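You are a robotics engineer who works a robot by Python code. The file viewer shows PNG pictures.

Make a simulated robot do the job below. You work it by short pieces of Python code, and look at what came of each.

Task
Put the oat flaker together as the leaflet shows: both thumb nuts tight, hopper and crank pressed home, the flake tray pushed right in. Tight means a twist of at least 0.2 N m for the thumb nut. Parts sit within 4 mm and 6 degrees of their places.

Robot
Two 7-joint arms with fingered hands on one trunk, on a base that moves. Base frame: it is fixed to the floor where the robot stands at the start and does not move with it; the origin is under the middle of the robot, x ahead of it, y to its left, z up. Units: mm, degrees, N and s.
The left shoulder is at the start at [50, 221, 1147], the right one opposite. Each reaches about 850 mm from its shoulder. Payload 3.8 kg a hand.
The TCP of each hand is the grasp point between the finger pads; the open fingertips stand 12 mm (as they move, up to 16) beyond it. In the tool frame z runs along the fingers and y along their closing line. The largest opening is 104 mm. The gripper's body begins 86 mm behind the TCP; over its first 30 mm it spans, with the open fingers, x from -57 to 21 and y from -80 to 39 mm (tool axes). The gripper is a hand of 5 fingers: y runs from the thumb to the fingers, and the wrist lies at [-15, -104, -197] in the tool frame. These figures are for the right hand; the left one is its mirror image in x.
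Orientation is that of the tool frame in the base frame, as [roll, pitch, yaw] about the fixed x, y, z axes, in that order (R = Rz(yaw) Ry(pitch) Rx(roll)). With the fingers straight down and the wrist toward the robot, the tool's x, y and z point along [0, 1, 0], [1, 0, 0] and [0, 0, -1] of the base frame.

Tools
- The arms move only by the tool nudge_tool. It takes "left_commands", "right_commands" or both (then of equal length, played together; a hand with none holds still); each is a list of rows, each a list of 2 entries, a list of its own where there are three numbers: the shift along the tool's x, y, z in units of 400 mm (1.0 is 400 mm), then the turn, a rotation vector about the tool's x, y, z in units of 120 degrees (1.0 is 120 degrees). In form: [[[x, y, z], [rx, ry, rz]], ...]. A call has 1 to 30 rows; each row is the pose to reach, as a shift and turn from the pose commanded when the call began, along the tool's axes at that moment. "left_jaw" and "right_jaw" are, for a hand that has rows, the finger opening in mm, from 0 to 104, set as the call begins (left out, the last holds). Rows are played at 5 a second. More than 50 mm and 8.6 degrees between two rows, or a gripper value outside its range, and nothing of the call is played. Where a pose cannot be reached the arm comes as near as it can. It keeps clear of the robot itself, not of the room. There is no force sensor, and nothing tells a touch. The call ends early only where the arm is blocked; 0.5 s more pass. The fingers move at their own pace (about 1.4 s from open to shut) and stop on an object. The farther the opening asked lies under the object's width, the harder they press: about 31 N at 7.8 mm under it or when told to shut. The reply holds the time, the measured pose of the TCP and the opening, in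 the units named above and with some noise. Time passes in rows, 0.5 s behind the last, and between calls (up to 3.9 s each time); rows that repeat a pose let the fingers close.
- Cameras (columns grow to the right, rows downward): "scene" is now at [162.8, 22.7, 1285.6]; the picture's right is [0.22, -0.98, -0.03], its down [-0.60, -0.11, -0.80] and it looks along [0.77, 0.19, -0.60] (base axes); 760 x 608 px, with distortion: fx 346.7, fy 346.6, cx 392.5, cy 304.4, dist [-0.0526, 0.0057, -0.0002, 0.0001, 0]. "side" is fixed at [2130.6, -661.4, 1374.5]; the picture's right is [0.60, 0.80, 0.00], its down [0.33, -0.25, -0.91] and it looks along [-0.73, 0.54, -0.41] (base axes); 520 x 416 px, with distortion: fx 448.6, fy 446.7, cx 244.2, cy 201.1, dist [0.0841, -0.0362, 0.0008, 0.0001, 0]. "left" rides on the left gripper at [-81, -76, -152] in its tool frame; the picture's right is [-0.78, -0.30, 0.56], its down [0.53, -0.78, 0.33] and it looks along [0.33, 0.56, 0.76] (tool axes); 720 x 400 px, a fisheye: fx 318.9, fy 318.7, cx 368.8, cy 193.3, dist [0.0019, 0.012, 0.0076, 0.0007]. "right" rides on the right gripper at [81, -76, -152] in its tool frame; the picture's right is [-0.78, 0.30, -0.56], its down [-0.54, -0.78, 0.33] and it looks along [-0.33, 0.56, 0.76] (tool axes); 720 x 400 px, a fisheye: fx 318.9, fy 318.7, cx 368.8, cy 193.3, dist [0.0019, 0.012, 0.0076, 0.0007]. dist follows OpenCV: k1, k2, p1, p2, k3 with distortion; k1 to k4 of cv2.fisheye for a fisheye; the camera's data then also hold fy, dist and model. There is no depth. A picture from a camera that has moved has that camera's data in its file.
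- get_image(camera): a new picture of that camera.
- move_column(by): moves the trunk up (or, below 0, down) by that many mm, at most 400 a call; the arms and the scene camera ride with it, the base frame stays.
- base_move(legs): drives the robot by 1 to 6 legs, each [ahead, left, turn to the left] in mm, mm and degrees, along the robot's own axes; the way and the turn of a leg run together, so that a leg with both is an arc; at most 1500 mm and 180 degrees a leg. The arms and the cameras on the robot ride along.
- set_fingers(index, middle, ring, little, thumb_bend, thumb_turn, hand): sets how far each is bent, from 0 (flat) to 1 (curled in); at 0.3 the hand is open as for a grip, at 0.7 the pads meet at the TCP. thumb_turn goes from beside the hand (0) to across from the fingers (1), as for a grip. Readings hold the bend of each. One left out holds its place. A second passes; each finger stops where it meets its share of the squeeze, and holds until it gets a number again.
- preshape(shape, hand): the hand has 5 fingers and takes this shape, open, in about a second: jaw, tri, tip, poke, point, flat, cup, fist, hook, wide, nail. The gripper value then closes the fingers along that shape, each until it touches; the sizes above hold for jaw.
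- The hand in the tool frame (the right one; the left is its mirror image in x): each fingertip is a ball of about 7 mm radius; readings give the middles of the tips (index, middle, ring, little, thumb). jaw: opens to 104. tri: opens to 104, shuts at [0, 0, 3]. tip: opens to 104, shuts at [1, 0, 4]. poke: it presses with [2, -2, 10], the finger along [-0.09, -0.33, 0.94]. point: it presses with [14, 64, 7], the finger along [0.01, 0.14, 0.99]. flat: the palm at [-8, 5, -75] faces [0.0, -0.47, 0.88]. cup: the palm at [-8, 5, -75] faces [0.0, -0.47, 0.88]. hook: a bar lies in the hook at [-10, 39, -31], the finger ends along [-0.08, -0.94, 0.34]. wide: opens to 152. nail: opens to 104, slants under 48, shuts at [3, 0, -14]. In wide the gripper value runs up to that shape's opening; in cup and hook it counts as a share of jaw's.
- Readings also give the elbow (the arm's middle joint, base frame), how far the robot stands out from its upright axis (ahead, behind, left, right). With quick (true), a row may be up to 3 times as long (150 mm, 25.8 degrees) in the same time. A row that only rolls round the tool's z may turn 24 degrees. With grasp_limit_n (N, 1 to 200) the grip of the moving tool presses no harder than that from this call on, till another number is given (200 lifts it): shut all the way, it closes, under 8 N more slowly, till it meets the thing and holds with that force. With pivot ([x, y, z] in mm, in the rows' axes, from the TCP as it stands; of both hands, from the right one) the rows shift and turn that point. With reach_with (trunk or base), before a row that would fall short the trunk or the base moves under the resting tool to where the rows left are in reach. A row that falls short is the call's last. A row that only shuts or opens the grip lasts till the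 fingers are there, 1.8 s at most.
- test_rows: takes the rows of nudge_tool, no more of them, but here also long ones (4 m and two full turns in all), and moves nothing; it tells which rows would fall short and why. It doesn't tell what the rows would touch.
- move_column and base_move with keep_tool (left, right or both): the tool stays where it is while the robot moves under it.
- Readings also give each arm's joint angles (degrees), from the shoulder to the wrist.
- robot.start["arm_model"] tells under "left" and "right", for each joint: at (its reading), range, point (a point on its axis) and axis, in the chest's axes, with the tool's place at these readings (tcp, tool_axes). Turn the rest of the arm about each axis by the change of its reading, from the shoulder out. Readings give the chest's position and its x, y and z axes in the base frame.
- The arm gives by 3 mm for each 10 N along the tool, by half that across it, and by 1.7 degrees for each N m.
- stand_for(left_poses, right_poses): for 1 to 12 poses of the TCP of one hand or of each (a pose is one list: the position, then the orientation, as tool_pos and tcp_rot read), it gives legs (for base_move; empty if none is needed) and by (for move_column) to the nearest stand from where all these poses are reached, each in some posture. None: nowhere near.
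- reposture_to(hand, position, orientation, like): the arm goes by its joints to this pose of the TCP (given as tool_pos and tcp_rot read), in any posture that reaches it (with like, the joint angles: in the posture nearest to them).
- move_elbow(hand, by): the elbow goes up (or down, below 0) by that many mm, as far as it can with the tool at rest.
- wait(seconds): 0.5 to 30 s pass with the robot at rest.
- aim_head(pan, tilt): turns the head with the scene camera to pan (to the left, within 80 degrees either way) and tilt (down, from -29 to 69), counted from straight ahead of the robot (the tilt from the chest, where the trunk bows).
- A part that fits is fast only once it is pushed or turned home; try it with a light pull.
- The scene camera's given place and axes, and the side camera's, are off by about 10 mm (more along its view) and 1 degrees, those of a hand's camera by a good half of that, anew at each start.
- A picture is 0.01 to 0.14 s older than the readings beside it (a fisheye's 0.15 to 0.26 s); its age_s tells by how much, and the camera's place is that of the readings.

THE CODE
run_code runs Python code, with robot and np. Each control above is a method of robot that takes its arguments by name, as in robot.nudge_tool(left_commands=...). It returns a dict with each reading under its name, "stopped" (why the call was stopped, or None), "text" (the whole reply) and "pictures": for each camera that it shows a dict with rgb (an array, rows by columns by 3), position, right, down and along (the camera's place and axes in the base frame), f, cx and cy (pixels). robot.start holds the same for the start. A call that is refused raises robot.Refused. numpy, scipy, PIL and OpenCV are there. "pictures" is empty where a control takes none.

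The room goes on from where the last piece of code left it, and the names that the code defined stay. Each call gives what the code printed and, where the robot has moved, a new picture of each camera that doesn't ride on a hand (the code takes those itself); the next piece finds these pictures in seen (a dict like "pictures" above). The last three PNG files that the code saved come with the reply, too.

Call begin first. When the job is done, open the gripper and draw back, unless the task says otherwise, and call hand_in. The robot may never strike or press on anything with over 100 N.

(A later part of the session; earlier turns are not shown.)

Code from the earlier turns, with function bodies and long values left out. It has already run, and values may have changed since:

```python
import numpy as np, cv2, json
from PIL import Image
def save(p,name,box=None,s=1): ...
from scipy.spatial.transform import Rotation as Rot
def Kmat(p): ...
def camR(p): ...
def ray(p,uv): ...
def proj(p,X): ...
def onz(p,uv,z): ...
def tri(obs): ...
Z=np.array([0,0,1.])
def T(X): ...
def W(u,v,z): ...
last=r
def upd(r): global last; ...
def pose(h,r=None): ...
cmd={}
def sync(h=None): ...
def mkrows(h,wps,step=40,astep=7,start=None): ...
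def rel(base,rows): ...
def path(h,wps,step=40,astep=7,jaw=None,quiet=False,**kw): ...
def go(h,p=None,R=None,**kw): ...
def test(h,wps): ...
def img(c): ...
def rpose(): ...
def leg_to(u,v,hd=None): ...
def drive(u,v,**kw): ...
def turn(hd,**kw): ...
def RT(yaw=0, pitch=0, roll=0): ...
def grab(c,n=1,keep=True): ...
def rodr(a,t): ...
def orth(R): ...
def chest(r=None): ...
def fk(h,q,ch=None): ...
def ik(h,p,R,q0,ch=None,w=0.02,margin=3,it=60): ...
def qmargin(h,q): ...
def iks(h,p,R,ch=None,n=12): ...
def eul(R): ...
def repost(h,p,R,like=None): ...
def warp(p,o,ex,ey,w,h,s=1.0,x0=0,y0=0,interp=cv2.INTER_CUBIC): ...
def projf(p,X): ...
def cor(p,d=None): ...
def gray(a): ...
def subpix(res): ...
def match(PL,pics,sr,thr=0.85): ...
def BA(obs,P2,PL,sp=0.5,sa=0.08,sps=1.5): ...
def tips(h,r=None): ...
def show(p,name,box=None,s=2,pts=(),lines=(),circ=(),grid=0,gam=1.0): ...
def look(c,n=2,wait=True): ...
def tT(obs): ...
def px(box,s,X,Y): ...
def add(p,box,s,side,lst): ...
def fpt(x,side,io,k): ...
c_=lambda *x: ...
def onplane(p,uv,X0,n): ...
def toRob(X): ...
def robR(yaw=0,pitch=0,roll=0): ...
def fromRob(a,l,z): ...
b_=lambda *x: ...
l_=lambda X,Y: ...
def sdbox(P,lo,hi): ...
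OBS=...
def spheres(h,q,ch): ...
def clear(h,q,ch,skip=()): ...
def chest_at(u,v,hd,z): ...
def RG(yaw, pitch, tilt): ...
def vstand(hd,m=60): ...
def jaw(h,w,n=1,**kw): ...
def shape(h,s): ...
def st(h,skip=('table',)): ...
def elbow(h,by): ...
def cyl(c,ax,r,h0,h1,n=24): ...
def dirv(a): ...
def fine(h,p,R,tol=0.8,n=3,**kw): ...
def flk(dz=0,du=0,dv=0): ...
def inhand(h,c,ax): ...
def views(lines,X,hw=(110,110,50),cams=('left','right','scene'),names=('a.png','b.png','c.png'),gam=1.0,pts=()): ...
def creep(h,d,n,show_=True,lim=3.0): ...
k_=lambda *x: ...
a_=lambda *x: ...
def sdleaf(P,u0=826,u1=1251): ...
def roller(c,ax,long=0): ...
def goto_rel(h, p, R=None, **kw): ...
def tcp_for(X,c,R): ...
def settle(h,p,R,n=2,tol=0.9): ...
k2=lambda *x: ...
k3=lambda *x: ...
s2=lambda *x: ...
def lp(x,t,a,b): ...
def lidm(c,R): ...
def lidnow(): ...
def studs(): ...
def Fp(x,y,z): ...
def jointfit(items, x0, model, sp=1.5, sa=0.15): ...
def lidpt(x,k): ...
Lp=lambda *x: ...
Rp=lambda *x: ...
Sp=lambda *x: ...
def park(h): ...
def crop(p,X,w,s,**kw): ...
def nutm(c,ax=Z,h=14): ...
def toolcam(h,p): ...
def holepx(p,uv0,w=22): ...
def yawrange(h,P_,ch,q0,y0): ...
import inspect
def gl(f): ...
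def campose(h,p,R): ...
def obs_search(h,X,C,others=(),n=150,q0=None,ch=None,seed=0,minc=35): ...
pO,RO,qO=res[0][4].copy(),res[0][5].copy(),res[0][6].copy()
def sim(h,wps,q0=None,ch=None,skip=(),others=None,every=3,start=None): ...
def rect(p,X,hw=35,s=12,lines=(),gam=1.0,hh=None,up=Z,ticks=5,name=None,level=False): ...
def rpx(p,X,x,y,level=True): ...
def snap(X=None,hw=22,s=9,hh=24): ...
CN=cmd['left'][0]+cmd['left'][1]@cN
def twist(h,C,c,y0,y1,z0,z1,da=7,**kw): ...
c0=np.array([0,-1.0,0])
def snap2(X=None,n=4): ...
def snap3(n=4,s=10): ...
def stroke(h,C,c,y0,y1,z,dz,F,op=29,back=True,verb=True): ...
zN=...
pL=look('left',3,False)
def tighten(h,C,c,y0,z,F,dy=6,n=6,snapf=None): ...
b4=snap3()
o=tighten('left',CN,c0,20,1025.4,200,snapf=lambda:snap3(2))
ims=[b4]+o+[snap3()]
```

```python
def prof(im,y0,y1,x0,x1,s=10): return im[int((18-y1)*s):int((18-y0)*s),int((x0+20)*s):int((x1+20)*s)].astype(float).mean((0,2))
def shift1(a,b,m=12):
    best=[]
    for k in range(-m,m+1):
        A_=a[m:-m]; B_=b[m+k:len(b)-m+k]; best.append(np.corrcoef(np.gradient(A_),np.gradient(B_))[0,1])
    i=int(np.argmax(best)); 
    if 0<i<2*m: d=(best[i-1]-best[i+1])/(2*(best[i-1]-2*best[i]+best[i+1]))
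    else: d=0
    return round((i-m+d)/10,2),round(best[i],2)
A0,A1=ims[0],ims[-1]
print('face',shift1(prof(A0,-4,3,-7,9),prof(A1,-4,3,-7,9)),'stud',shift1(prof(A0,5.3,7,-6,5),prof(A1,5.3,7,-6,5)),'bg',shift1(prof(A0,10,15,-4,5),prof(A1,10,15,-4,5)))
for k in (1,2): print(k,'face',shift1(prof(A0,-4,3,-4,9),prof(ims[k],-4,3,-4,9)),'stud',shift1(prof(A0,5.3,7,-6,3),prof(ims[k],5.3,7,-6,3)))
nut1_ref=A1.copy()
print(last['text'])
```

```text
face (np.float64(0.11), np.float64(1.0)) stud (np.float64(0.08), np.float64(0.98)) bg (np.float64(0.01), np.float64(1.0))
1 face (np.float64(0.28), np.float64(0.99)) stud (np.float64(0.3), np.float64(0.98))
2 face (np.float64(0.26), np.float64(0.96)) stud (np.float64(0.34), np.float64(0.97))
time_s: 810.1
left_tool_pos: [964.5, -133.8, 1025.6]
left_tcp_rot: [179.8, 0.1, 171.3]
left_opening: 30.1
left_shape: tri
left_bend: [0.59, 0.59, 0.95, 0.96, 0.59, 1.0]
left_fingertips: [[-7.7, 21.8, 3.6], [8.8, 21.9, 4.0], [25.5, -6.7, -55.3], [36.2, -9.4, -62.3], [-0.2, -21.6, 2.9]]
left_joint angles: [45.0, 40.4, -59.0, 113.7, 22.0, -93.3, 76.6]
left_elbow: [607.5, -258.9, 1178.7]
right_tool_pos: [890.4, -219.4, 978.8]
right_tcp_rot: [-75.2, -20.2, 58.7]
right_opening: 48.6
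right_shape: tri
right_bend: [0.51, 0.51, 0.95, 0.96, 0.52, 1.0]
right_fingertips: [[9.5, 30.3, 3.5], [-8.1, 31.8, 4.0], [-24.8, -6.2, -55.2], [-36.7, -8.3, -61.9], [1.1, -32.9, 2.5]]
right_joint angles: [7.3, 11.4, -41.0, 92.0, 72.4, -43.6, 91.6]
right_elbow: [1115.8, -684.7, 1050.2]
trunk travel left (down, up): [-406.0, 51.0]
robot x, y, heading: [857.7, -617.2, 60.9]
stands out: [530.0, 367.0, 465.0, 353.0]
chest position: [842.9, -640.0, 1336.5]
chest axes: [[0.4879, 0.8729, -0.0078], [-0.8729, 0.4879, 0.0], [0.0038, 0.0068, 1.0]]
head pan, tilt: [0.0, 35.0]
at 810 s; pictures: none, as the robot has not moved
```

```python
jaw('left',34,3)
go('left',cmd['left'][0]+Z*25,None,step=8)
go('left',W(540,110,1130),RT(0,10),step=30)
pRn=look('right',4); rect(pRn,Fp(-40,-50,1020),30,14,hh=22,level=True,name='a.png')
path('right',[(W(600,-10,1040),RO),(W(700,10,1150),RO)])
park('right'); park('left'); st('left');st('right')
N2=W(1212,451,870)
for (u,v,hd,z) in [(1250,-215,0,1330),(1250,-215,0,1250),(1300,-215,0,1250),(1350,-215,0,1250),(1350,-250,30,1250),(1400,-250,30,1250),(1400,-250,30,1330),(1350,-215,0,1330)]:
    ch=chest_at(u,v,hd,z)
    for y in (80,100):
        q,er=ik('right',N2,RT(y,0),[50,30,-30,60,60,-80,-30],ch,margin=6)
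        print(u,v,hd,z,y,q.round(),round(er,1),clear('right',q,ch,('table',)))
```

```text
left T [ 569.9  130.  1050.2] err [ 3.8  0.5 -0.2] aerr 0.2 open 34.3 q [46.6, 40.6, -57.1, 115.5, 24.1, -96.2, 75.4]
left T [ 545.   109.9 1131.6] err [ 4.3 -2.5  1.6] aerr 0.2 open 34.3 q [47.1, 58.1, -50.2, 131.9, 32.7, -82.4, 61.6]
right T [ 699.4    4.9 1151.1] err [-3.  -4.2  1.1] aerr 0.2 open 48.6 q [3.2, 35.4, -19.7, 127.2, 84.0, -59.3, 112.1]
right T [ 931.4  142.5 1257.2] err [ 1.9 -2.8  0.3] aerr 0.2 open 48.6 q [27.5, 73.3, -19.3, 136.2, 33.7, -53.9, 52.4]
left T [ 500.7  146.6 1256.6] err [ 2.6 -0.1 -0.4] aerr 0.3 open 34.3 q [43.9, 78.1, -37.0, 136.1, 32.6, -52.4, 59.5]
  clear (263, 'flaker', 'palm') elbow [ 210.3 -258.5 1296.6] qm 7.900000000000006
  clear (246, 'gusset', 'palm') elbow [1209.6 -266.5 1267.9] qm 7.800000000000011
1250 -215 0 1330 80 [ 62.  -9. -43.  11.  74. -46. -81.] 67.5 (4, 'leaf', 'cam')
1250 -215 0 1330 100 [ 63.  -9. -45.  11.  76. -54. -98.] 89.1 (19, 'gusset', 'palm')
1250 -215 0 1250 80 [ 72. -10. -43.  11.  73. -56. -76.] 40.4 (1, 'leaf', 'cam')
1250 -215 0 1250 100 [ 73.  -9. -57.  11.  89. -62. -93.] 63.5 (29, 'hopper', 'base')
1300 -215 0 1250 80 [ 71. -14. -47.  11.  75. -51. -72.] 50.2 (5, 'leaf', 'cam')
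1300 -215 0 1250 100 [ 73. -12. -59.  11.  89. -58. -90.] 72.9 (21, 'hopper', 'base')
1350 -215 0 1250 80 [ 71. -17. -54.  11.  80. -46. -69.] 62.7 (13, 'leaf', 'cam')
1350 -215 0 1250 100 [ 73. -16. -59.  11.  89. -54. -87.] 84.8 (13, 'hopper', 'base')
1350 -250 30 1250 80 [ 71.  12. -32.  11.  70. -59. -70.] 5.1 (21, 'leaf', 'cam')
1350 -250 30 1250 100 [ 71.  13. -33.  11.  74. -67. -88.] 28.6 (42, 'hopper', 'cam')
1400 -250 30 1250 80 [ 71.   7. -28.  11.  64. -54. -66.] 18.4 (15, 'leaf', 'cam')
1400 -250 30 1250 100 [ 72.   9. -36.  11.  75. -61. -84.] 41.3 (39, 'hopper', 'cam')
1400 -250 30 1330 80 [ 63.   8. -45.  11.  82. -42. -71.] 46.3 (10, 'leaf', 'cam')
1400 -250 30 1330 100 [ 63.   8. -39.  11.  79. -51. -89.] 67.7 (31, 'hopper', 'base')
1350 -215 0 1330 80 [ 62. -16. -54.  11.  80. -37. -74.] 90.7 (10, 'hopper', 'palm')
1350 -215 0 1330 100 [ 63. -16. -49.  11.  77. -46. -92.] 111.1 (10, 'hopper', 'palm')
at 822 s; pictures: scene, side, a.png
```

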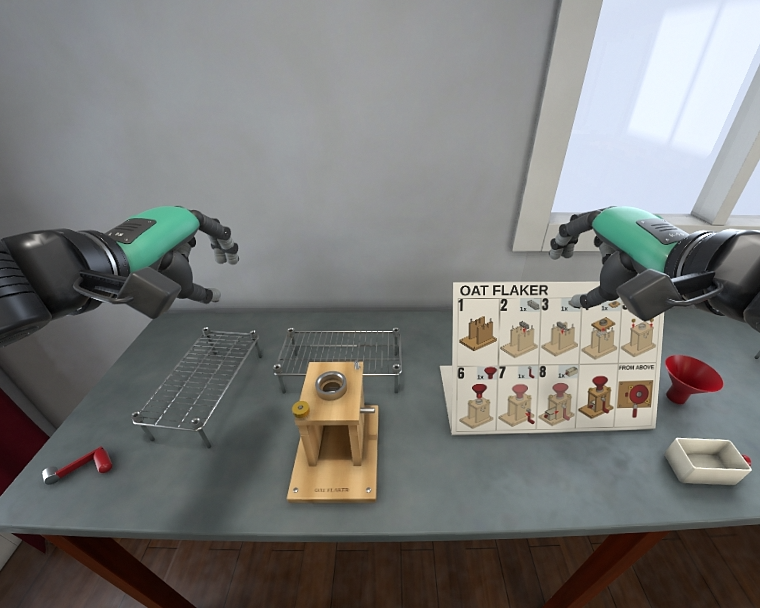

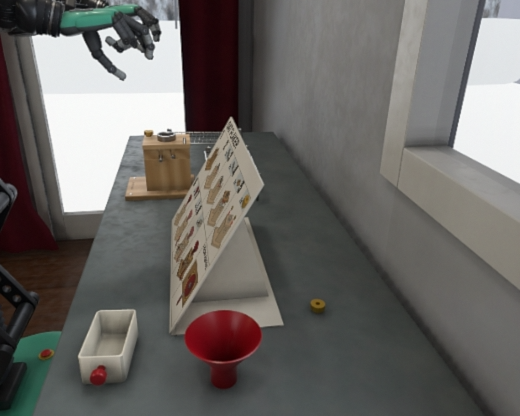

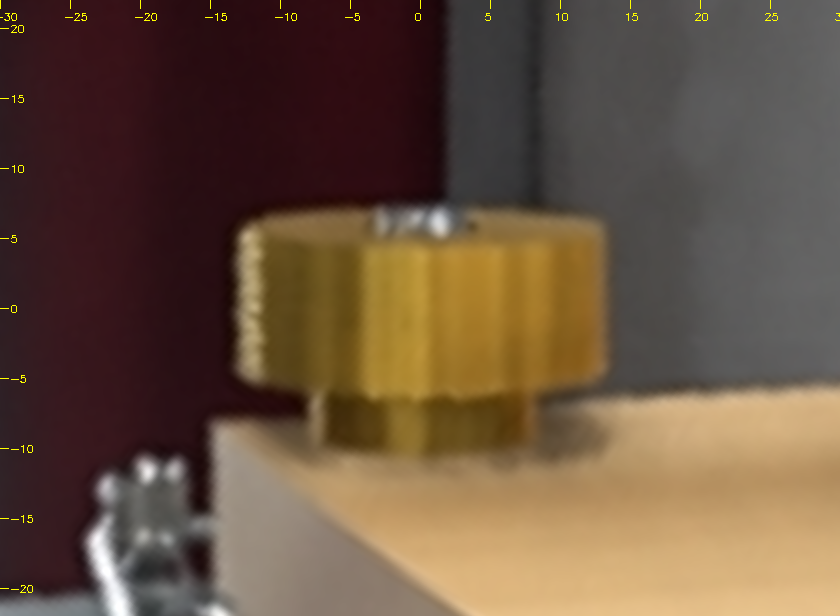

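```python
out=[]
for hd,v in [(45,-250),(60,-250),(75,-225),(90,-205)]:
  for u in (1300,1400,1500,1600):
    for z in (1250,1330):
      ch=chest_at(u,v,hd,z)
      for y in (90,110):
        q,er=ik('right',N2,RT(y,0),[50,40,-30,60,60,-80,-30],ch,margin=8,it=30)
        if er<1: out.append((clear('right',q,ch,('table',)),u,v,hd,z,y,q.round(),T(fk('right',q,ch)[2][3]).round()))
for a in sorted(out,key=lambda a:-a[0][0])[:30]: print(a)
upd(robot.aim_head(pan=-55,tilt=40)); pS=look('scene',2); show(pS,'a.png',None,2)
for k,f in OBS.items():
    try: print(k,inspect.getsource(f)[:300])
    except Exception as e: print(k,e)
```

```text
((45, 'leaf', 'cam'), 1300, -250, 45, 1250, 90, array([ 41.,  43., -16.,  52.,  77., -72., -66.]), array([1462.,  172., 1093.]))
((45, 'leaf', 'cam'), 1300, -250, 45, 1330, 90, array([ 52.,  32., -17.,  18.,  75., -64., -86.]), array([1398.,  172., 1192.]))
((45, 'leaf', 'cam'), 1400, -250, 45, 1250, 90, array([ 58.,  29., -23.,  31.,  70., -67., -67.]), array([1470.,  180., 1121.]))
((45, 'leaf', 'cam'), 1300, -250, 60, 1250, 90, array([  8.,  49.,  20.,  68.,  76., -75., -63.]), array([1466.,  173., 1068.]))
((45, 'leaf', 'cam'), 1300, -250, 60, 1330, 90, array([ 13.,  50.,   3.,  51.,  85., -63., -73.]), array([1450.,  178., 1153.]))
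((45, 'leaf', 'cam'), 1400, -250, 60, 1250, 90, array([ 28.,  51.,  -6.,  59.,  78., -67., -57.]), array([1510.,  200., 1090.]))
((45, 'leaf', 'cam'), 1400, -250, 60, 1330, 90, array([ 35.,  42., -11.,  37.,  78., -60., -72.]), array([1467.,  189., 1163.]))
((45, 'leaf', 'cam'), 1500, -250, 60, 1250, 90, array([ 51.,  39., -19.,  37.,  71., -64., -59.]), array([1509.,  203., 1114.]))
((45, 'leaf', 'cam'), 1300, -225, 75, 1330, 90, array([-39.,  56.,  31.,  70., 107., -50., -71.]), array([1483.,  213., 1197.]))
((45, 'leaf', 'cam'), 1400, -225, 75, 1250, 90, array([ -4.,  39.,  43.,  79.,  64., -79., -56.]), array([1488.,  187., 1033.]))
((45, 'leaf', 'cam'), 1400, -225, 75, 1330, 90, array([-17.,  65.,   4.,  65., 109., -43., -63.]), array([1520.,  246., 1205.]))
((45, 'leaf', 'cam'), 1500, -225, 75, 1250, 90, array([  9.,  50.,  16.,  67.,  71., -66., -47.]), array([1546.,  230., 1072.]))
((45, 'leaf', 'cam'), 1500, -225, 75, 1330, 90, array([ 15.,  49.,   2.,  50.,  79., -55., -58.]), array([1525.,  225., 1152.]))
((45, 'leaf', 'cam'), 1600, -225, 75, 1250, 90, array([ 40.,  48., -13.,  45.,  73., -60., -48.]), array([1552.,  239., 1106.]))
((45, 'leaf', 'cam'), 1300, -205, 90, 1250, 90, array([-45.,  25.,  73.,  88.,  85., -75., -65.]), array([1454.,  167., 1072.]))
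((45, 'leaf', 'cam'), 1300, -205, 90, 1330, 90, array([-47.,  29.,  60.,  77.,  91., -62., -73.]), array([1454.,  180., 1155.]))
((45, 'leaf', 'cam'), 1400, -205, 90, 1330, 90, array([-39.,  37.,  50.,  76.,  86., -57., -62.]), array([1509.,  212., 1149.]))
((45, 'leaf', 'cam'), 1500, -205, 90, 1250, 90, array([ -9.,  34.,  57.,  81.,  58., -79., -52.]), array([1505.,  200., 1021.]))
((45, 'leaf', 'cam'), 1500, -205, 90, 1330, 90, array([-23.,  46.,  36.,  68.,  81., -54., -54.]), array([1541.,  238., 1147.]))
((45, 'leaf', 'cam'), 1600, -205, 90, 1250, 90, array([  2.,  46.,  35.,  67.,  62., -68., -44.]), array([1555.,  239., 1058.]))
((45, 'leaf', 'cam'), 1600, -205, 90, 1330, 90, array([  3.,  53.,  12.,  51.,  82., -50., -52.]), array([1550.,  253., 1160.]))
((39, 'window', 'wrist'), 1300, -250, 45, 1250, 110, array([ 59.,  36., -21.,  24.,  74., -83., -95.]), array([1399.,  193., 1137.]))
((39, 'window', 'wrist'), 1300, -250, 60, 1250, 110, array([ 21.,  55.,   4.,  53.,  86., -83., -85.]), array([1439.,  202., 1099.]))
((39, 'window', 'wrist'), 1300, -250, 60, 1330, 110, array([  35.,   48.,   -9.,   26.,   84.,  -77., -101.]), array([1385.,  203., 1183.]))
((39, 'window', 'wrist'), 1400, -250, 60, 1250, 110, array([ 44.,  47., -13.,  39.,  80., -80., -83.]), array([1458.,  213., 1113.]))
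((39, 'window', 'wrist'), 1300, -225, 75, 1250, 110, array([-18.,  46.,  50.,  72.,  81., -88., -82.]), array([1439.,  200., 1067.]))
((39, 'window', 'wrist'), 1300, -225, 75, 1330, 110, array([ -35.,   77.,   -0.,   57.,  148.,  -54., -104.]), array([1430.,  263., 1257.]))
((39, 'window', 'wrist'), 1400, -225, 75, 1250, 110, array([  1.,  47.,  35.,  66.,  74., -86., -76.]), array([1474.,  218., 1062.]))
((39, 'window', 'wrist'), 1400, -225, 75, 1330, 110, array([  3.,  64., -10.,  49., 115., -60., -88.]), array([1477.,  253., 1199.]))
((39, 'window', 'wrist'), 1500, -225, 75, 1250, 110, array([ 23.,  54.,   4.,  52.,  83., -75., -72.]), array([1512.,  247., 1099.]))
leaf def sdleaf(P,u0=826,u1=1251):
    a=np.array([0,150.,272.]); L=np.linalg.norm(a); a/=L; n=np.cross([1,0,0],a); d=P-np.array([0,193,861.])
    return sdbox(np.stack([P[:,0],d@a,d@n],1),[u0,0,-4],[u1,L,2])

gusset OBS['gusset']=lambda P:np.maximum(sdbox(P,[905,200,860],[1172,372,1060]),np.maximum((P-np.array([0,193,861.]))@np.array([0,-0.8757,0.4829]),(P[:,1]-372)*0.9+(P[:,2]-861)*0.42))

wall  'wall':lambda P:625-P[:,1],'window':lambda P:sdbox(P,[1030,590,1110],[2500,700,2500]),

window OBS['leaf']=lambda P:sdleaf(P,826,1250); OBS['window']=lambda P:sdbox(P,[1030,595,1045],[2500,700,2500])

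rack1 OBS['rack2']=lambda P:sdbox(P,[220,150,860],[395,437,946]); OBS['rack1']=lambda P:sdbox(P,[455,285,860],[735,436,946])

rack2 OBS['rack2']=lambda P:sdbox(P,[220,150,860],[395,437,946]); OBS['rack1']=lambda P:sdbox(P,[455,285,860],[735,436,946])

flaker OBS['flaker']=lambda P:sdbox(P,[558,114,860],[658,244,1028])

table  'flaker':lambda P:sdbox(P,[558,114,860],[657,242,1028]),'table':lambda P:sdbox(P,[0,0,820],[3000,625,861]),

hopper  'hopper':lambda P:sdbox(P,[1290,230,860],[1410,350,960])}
at 824 s; pictures: scene, side, a.png
```

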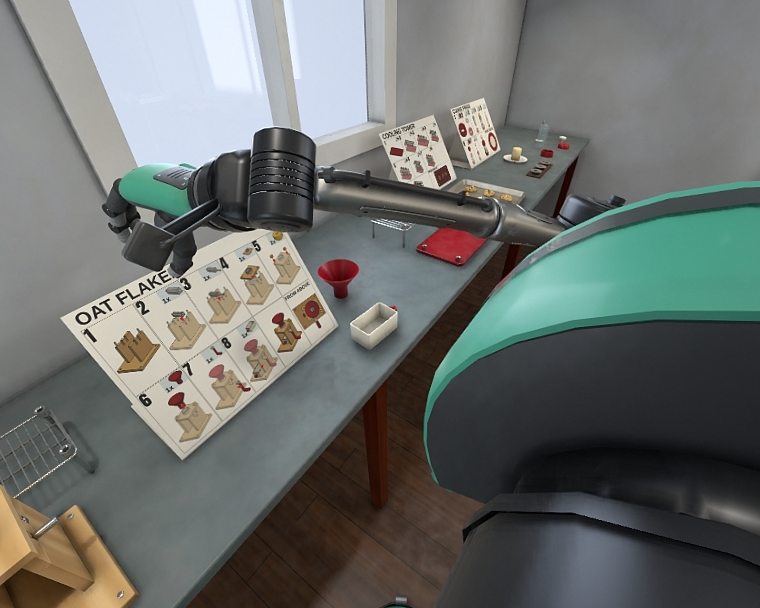

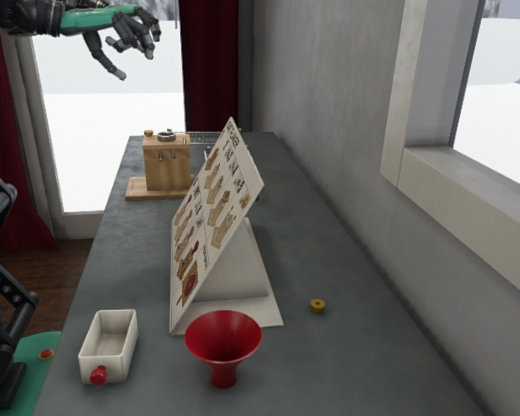

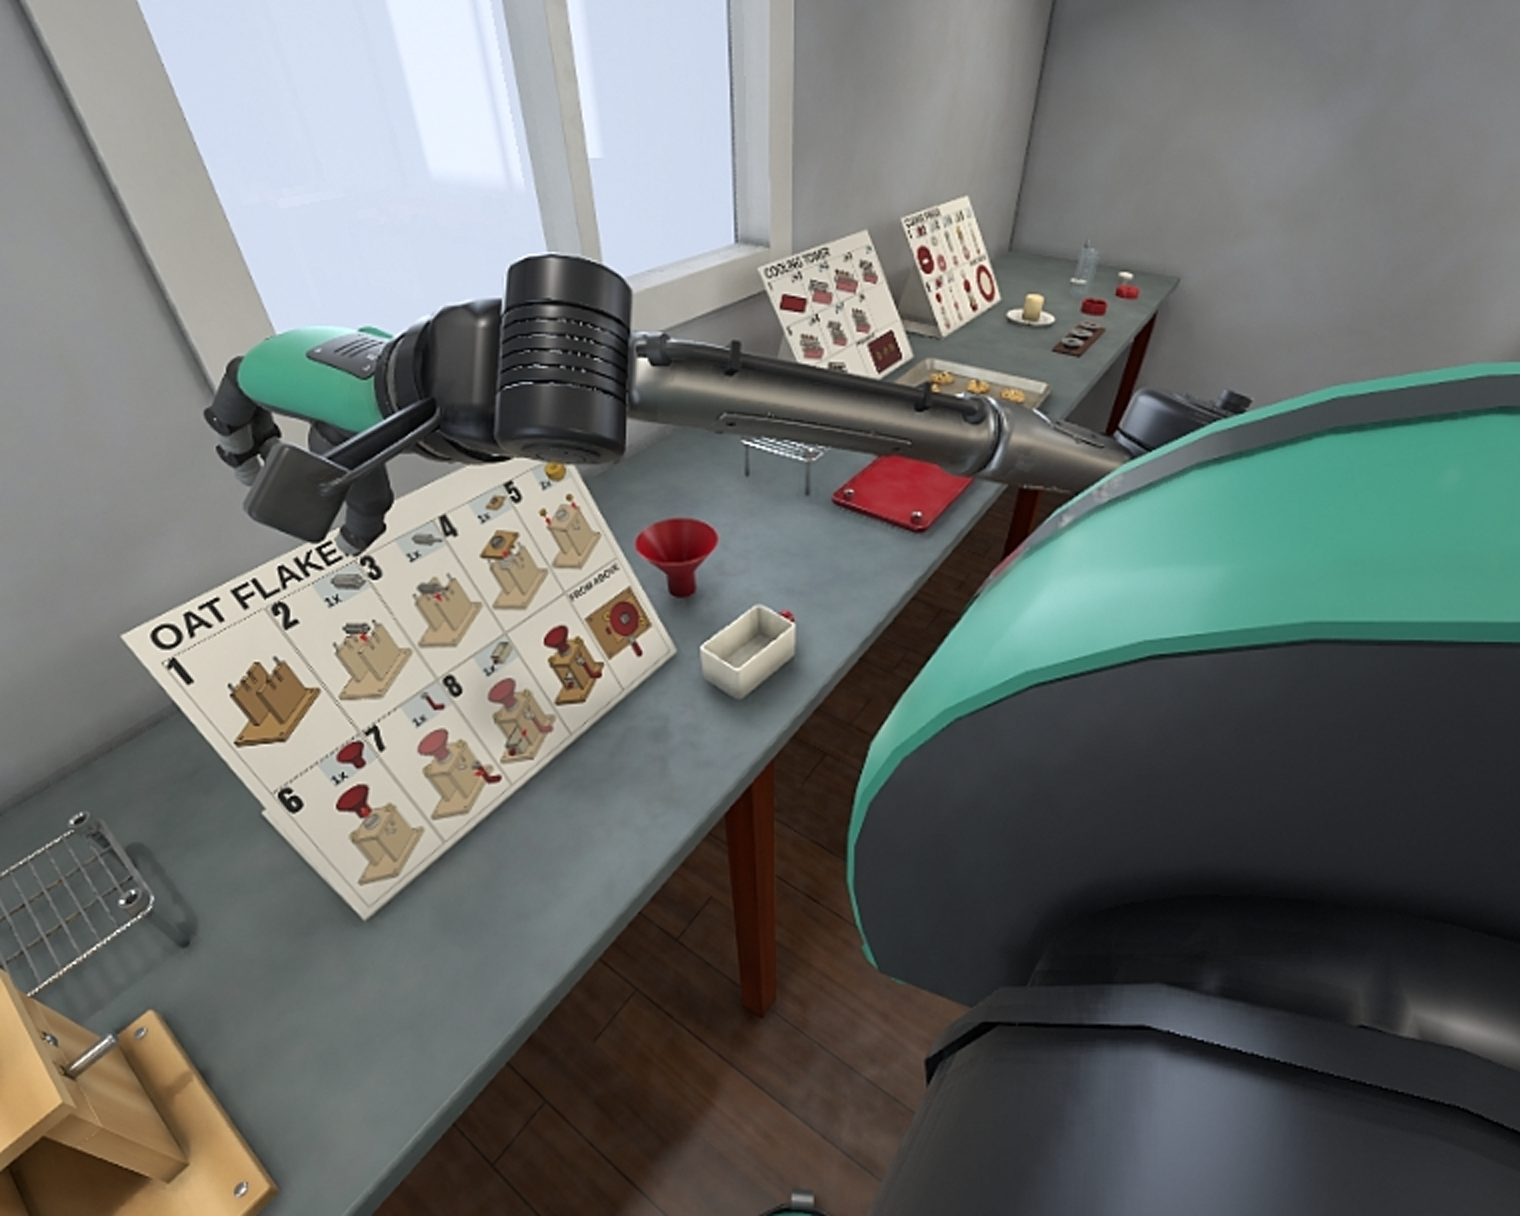

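```python
for uv in [(745,475),(808,493),(835,497),(925,530)]: print(T(onz(pS,l_(*uv),860)))
r=drive(720,-470); print(r['stopped'])
r=drive(1560,-470); print(r['stopped'])
r=turn(61.1+80); print(r['stopped'])
upd(robot.aim_head(pan=-50,tilt=45))
r=drive(1560,-300); print(r['stopped'])
pS=look('scene',3); show(pS,'a.png',None,2,pts=[W(1212,451,874)])
```

```text
[1660.3  393.3  860. ]
[1671.2  269.   860. ]
[1686.   224.9  860. ]
[1680.9   57.6  860. ]
robot [ 719.3 -470.4] 60.7
None
robot [1555.3 -470.2] 60.7
None
robot [1551.6 -465.2] 139.0
None
robot [1561.7 -304.6] 138.6
None
at 838 s; pictures: scene, side, a.png
```

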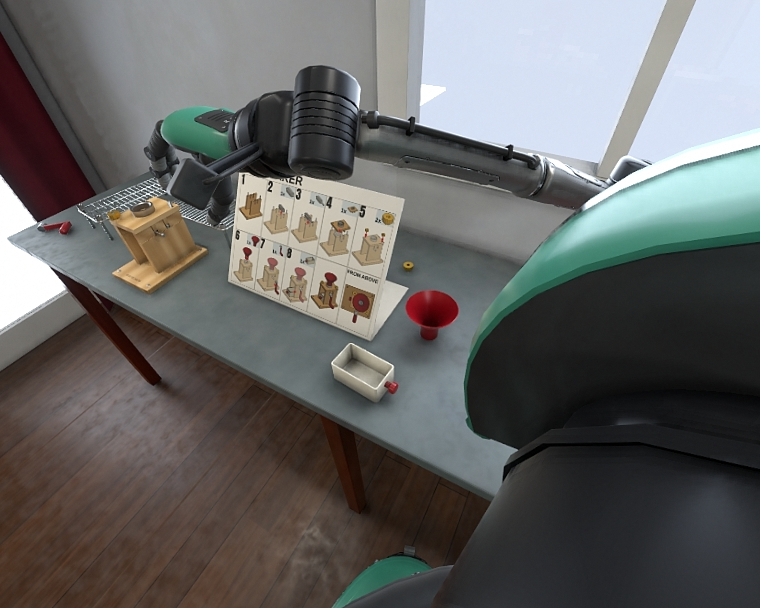

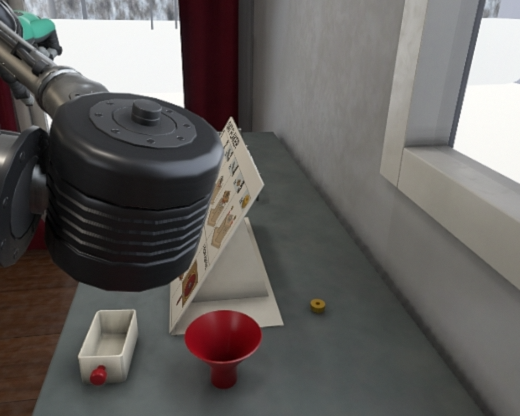

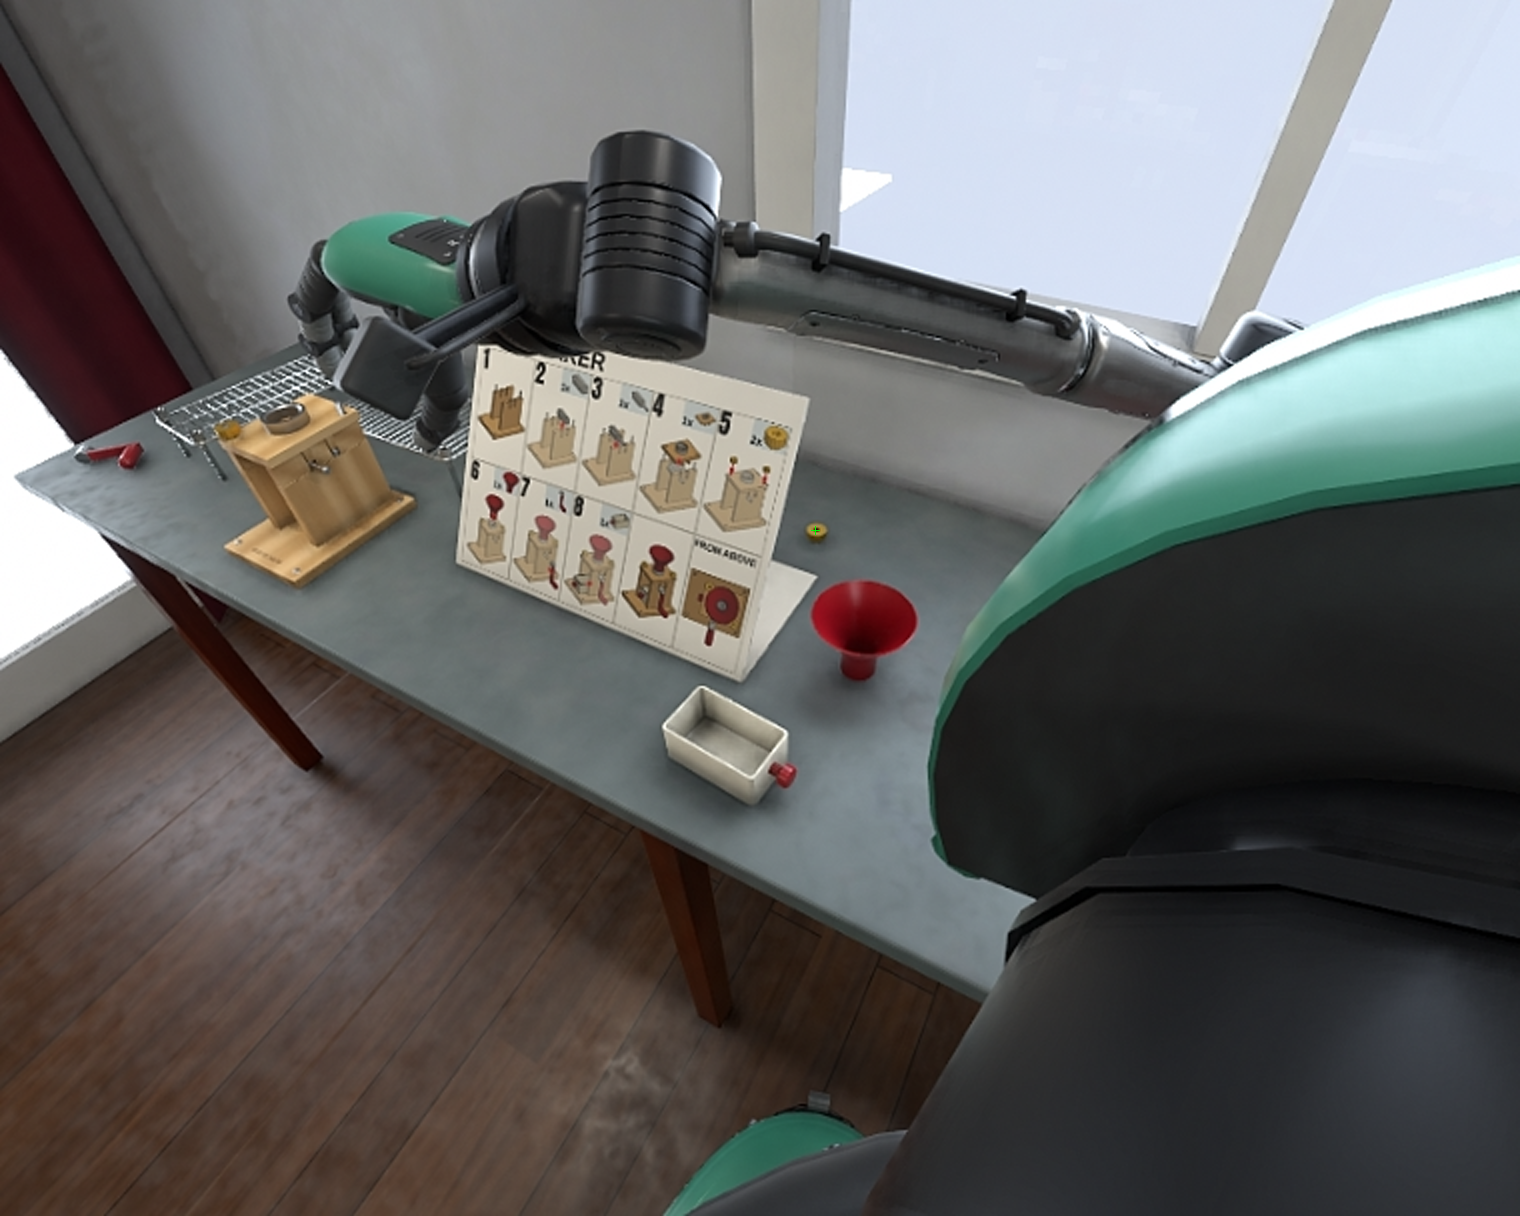

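```python
pS1=pS
r=drive(1560,-225); print(r['stopped'])
pS=look('scene',3); pS2=pS
def hopm(c,ax=Z,r0=18,r1=50,h0=25,h1=85):
    return cyl(c,ax,r0,0,h0)+cyl(c,ax,r1,h1,h1)[:1]
leafL=[[W(1251,193,861),W(1251,343,1130),W(828,343,1130)],[W(1251,193,861),W(1251,380,861)]]
a=crop(pS,W(1320,300,900),75,6,lines=leafL+hopm(W(1345,280,860)),grid=10); Image.fromarray(a).save('a.png')
a=crop(pS1,W(1320,300,900),75,6,lines=leafL+hopm(W(1345,280,860)),grid=10); Image.fromarray(a).save('b.png')
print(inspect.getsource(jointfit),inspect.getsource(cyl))
```

```text
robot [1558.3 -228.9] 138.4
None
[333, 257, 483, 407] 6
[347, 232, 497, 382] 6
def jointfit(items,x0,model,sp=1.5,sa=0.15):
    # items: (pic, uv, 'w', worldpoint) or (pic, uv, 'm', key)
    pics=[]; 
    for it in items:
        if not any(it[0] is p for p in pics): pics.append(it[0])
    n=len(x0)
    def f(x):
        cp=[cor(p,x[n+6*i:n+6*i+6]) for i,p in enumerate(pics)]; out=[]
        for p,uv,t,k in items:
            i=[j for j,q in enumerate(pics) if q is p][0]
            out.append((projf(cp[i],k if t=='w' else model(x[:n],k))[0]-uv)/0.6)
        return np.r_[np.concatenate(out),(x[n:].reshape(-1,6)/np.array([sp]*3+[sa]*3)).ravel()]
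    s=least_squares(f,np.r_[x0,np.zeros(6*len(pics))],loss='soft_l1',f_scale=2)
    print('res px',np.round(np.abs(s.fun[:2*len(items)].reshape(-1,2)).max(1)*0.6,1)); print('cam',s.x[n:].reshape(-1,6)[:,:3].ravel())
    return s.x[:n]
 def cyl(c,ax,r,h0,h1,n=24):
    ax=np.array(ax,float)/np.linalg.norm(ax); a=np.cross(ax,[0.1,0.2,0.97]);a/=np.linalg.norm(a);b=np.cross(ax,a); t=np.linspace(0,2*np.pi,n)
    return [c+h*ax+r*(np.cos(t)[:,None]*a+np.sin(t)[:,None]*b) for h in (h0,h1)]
at 840 s; pictures: scene, side, a.png, b.png
```

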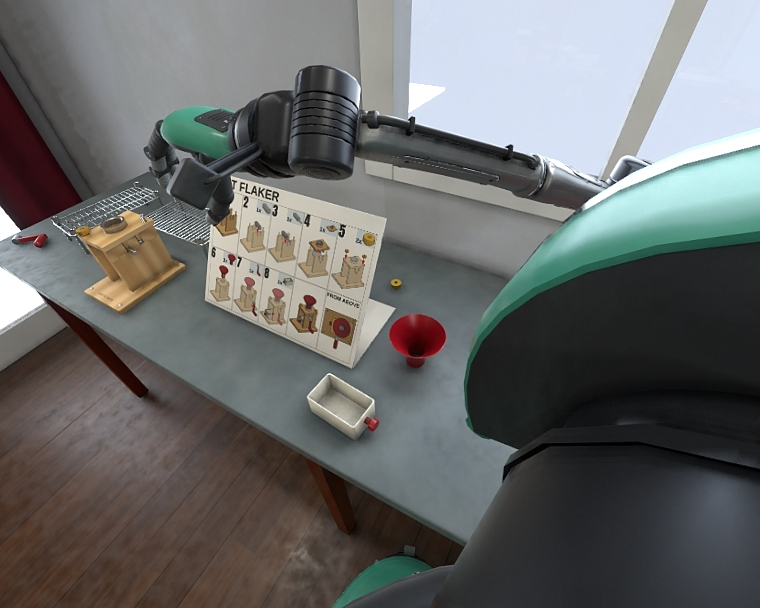

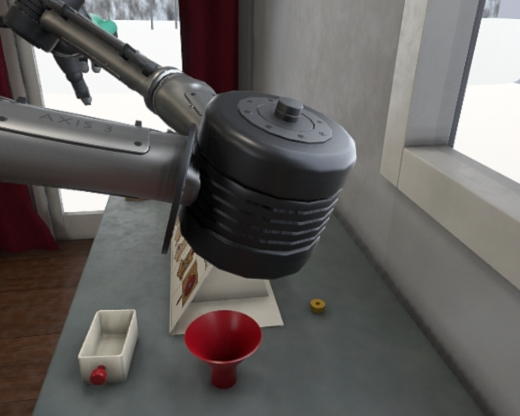

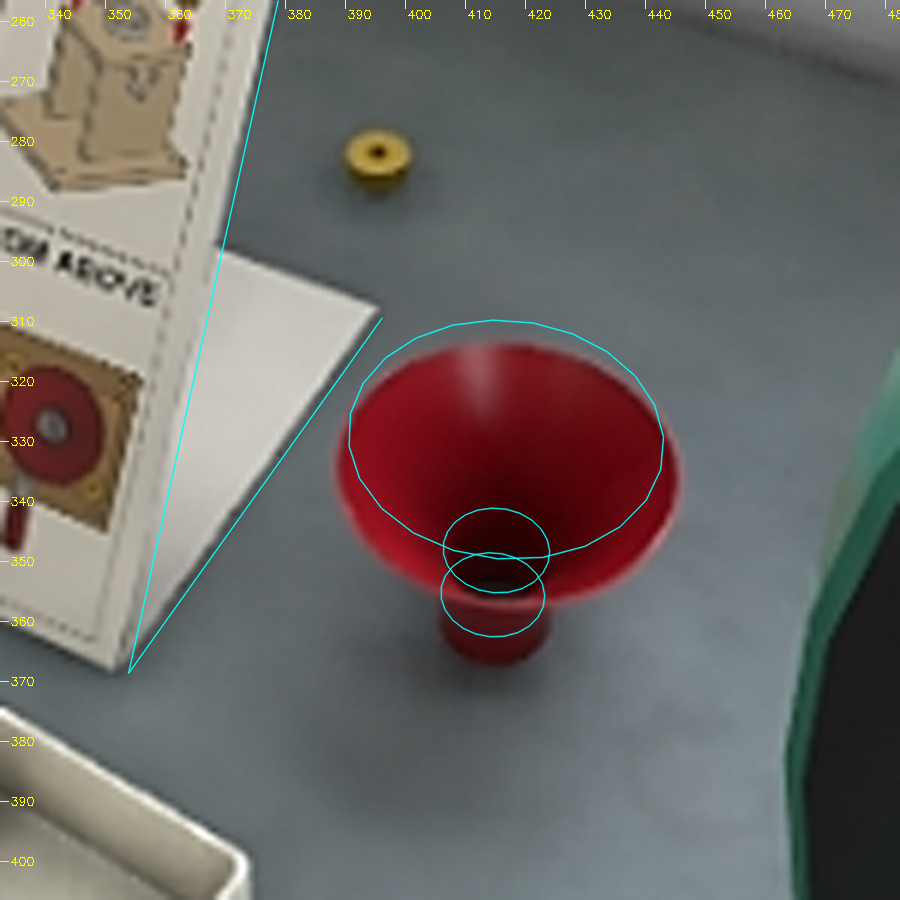

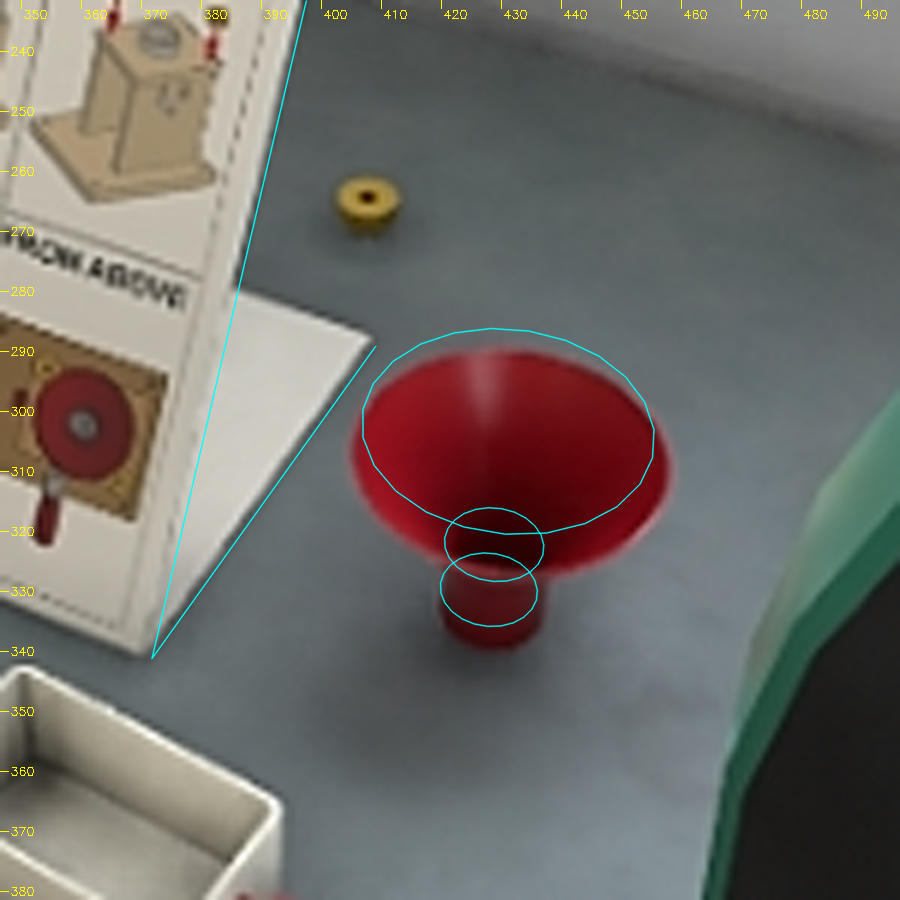

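```python
OBS['hopper']=lambda P:sdbox(P,[1292,212,860],[1406,326,946])
OBS['rack3']=lambda P:sdbox(P,[1650,255,860],[1950,410,950])
OBS['tray']=lambda P:sdbox(P,[1228,68,860],[1368,142,909])
r=upd(robot.move_column(by=-45)); sync(); print(r['stopped'],chest()[0],T(pose('right')[0]))
RN=RT(97,0)
wps=[(W(1200,150,1220),RT(85,20)),(W(1320,300,1150),RT(92,5)),(W(1310,445,1050),RN),(W(1280,451,930),RN),(W(1212,451,905),RN),(W(1212,451,871),RN)]
sim('right',wps,every=2,skip=('table',)); print(test('right',wps))
```

```text
None [1671.6 -937.4 1291.4] [1128.3   89.6 1212.4]
0 [1146.  105. 1214.] [ 15.  67.  -0. 138.  42. -62.  42.] 0.0 (177, 'rack3', 'elbow')  elb [1592.  267. 1188.]
2 [1182.  135. 1218.] [  7.  67.  16. 138.  55. -70.  34.] 0.0 (172, 'rack3', 'elbow')  elb [1609.  266. 1187.]
4 [1217.  171. 1210.] [ -0.  61.  29. 136.  63. -79.  22.] 0.0 (143, 'rack3', 'elbow')  elb [1622.  252. 1159.]
6 [1251.  214. 1190.] [ -6.  54.  40. 133.  69. -85.   8.] 0.0 (115, 'rack3', 'elbow')  elb [1639.  233. 1131.]
8 [1286.  257. 1170.] [-10.  50.  48. 127.  73. -90.  -4.] 0.0 (90, 'leaf', 'palm')  elb [1652.  221. 1119.]
10 [1320.  300. 1150.] [-12.  49.  53. 120.  76. -95. -15.] 0.0 (67, 'leaf', 'palm')  elb [1662.  216. 1116.]
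12 [1317.  348. 1117.] [-12.  50.  50. 109.  76. -91. -25.] 0.0 (37, 'leaf', 'palm')  elb [1659.  222. 1122.]
14 [1313.  397. 1083.] [-10.  54.  45.  96.  76. -88. -35.] 0.0 (44, 'leaf', 'palm')  elb [1650.  233. 1134.]
16 [1310.  445. 1050.] [ -4.  59.  37.  80.  78. -84. -45.] 0.0 (67, 'window', 'wrist')  elb [1632.  247. 1152.]
18 [1298.  447. 1002.] [ -1.  56.  31.  76.  77. -79. -49.] 0.0 (65, 'window', 'wrist')  elb [1624.  241. 1139.]
20 [1286.  450.  954.] [  3.  54.  25.  70.  75. -74. -53.] 0.0 (63, 'window', 'wrist')  elb [1610.  235. 1128.]
22 [1257.  451.  922.] [ 12.  51.  17.  61.  73. -71. -56.] 0.0 (61, 'window', 'wrist')  elb [1578.  233. 1122.]
24 [1212.  451.  905.] [ 27.  48.   8.  49.  68. -69. -59.] 0.0 (47, 'leaf', 'cam')  elb [1528.  229. 1128.]
26 [1212.  451.  871.] [ 30.  45.   7.  42.  68. -65. -65.] 0.0 (58, 'leaf', 'cam')  elb [1515.  224. 1126.]
every row is in reach
right fingertips at the last pose, as now bent (base frame): [[1647.0, -158.0, 865.0], [1654.0, -141.0, 865.0], [1696.0, -141.0, 924.0], [1701.0, -130.0, 931.0], [1711.0, -174.0, 866.0]]
at 841 s; pictures: scene, side
```

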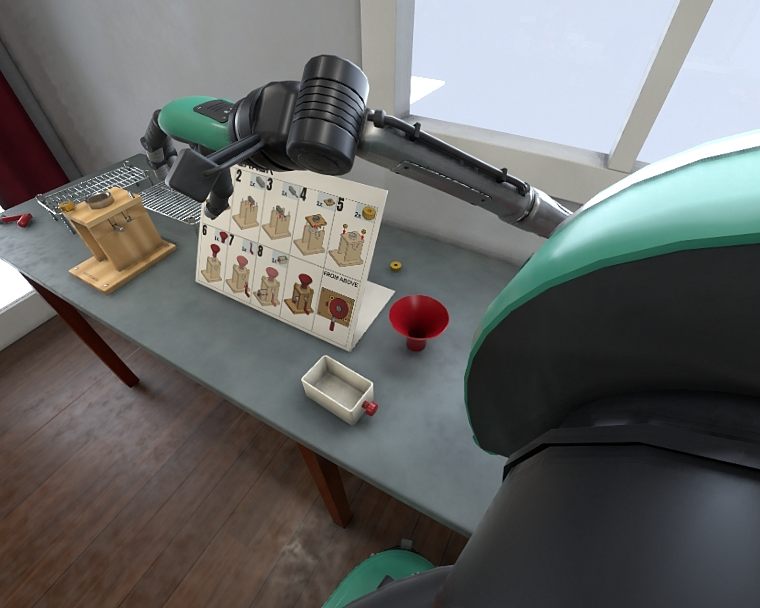

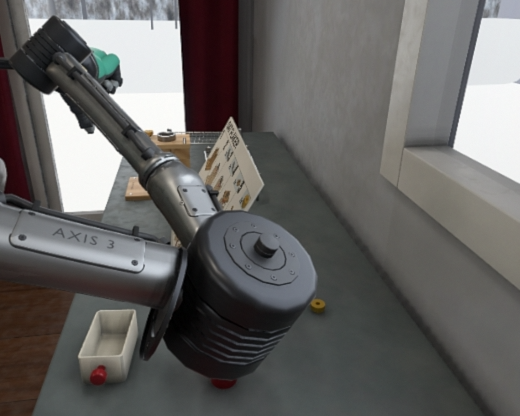

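```python
jaw('right',40,2)
path('right',[(W(1220,150,1220),RT(85,20)),(W(1350,290,1150),RT(92,5))],step=30); st('right')
path('right',[(W(1345,445,1050),RN)],step=25); st('right')
path('right',[(W(1290,451,940),RN)],step=20); st('right')
path('right',[(W(1225,451,910),RN)],step=15); st('right')
pR=look('right',3); pS=look('scene',2,False)
show(pR,'a.png',None,2,lines=nutm(W(1212,451,875),Z,15)); Image.fromarray(crop(pS,W(1250,420,950),70,7)).save('b.png')
```

```text
right T [1349.2  290.8 1148.9] err [-0.3  1.  -1.1] aerr 0.4 open 38.8 q [-16.9, 45.1, 59.7, 124.6, 78.3, -96.5, -15.6]
  clear (87, 'leaf', 'palm') elbow [1680.9  199.1 1108.4] qm 18.5
right T [1345.1  443.4 1047. ] err [-0.7 -1.5 -3. ] aerr 0.2 open 38.8 q [-11.9, 56.4, 45.8, 83.6, 79.2, -86.2, -46.4]
  clear (68, 'window', 'wrist') elbow [1656.6  234.3 1143.7] qm 28.799999999999997
right T [1289.9  452.6  939.2] err [ 0.7  1.5 -0.8] aerr 0.2 open 38.8 q [2.0, 53.7, 24.0, 68.2, 76.6, -72.5, -54.3]
  clear (60, 'window', 'wrist') elbow [1613.3  233.2 1124.1] qm 42.5
right T [1225.   450.9  906.7] err [-0.1 -0.1 -3.3] aerr 0.2 open 38.8 q [22.6, 49.9, 8.3, 52.7, 71.3, -68.3, -57.8]
  clear (56, 'leaf', 'cam') elbow [1545.9  236.3 1126.7] qm 46.7
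[335, 180, 475, 320] 7
at 852 s; pictures: scene, side, a.png, b.png
```

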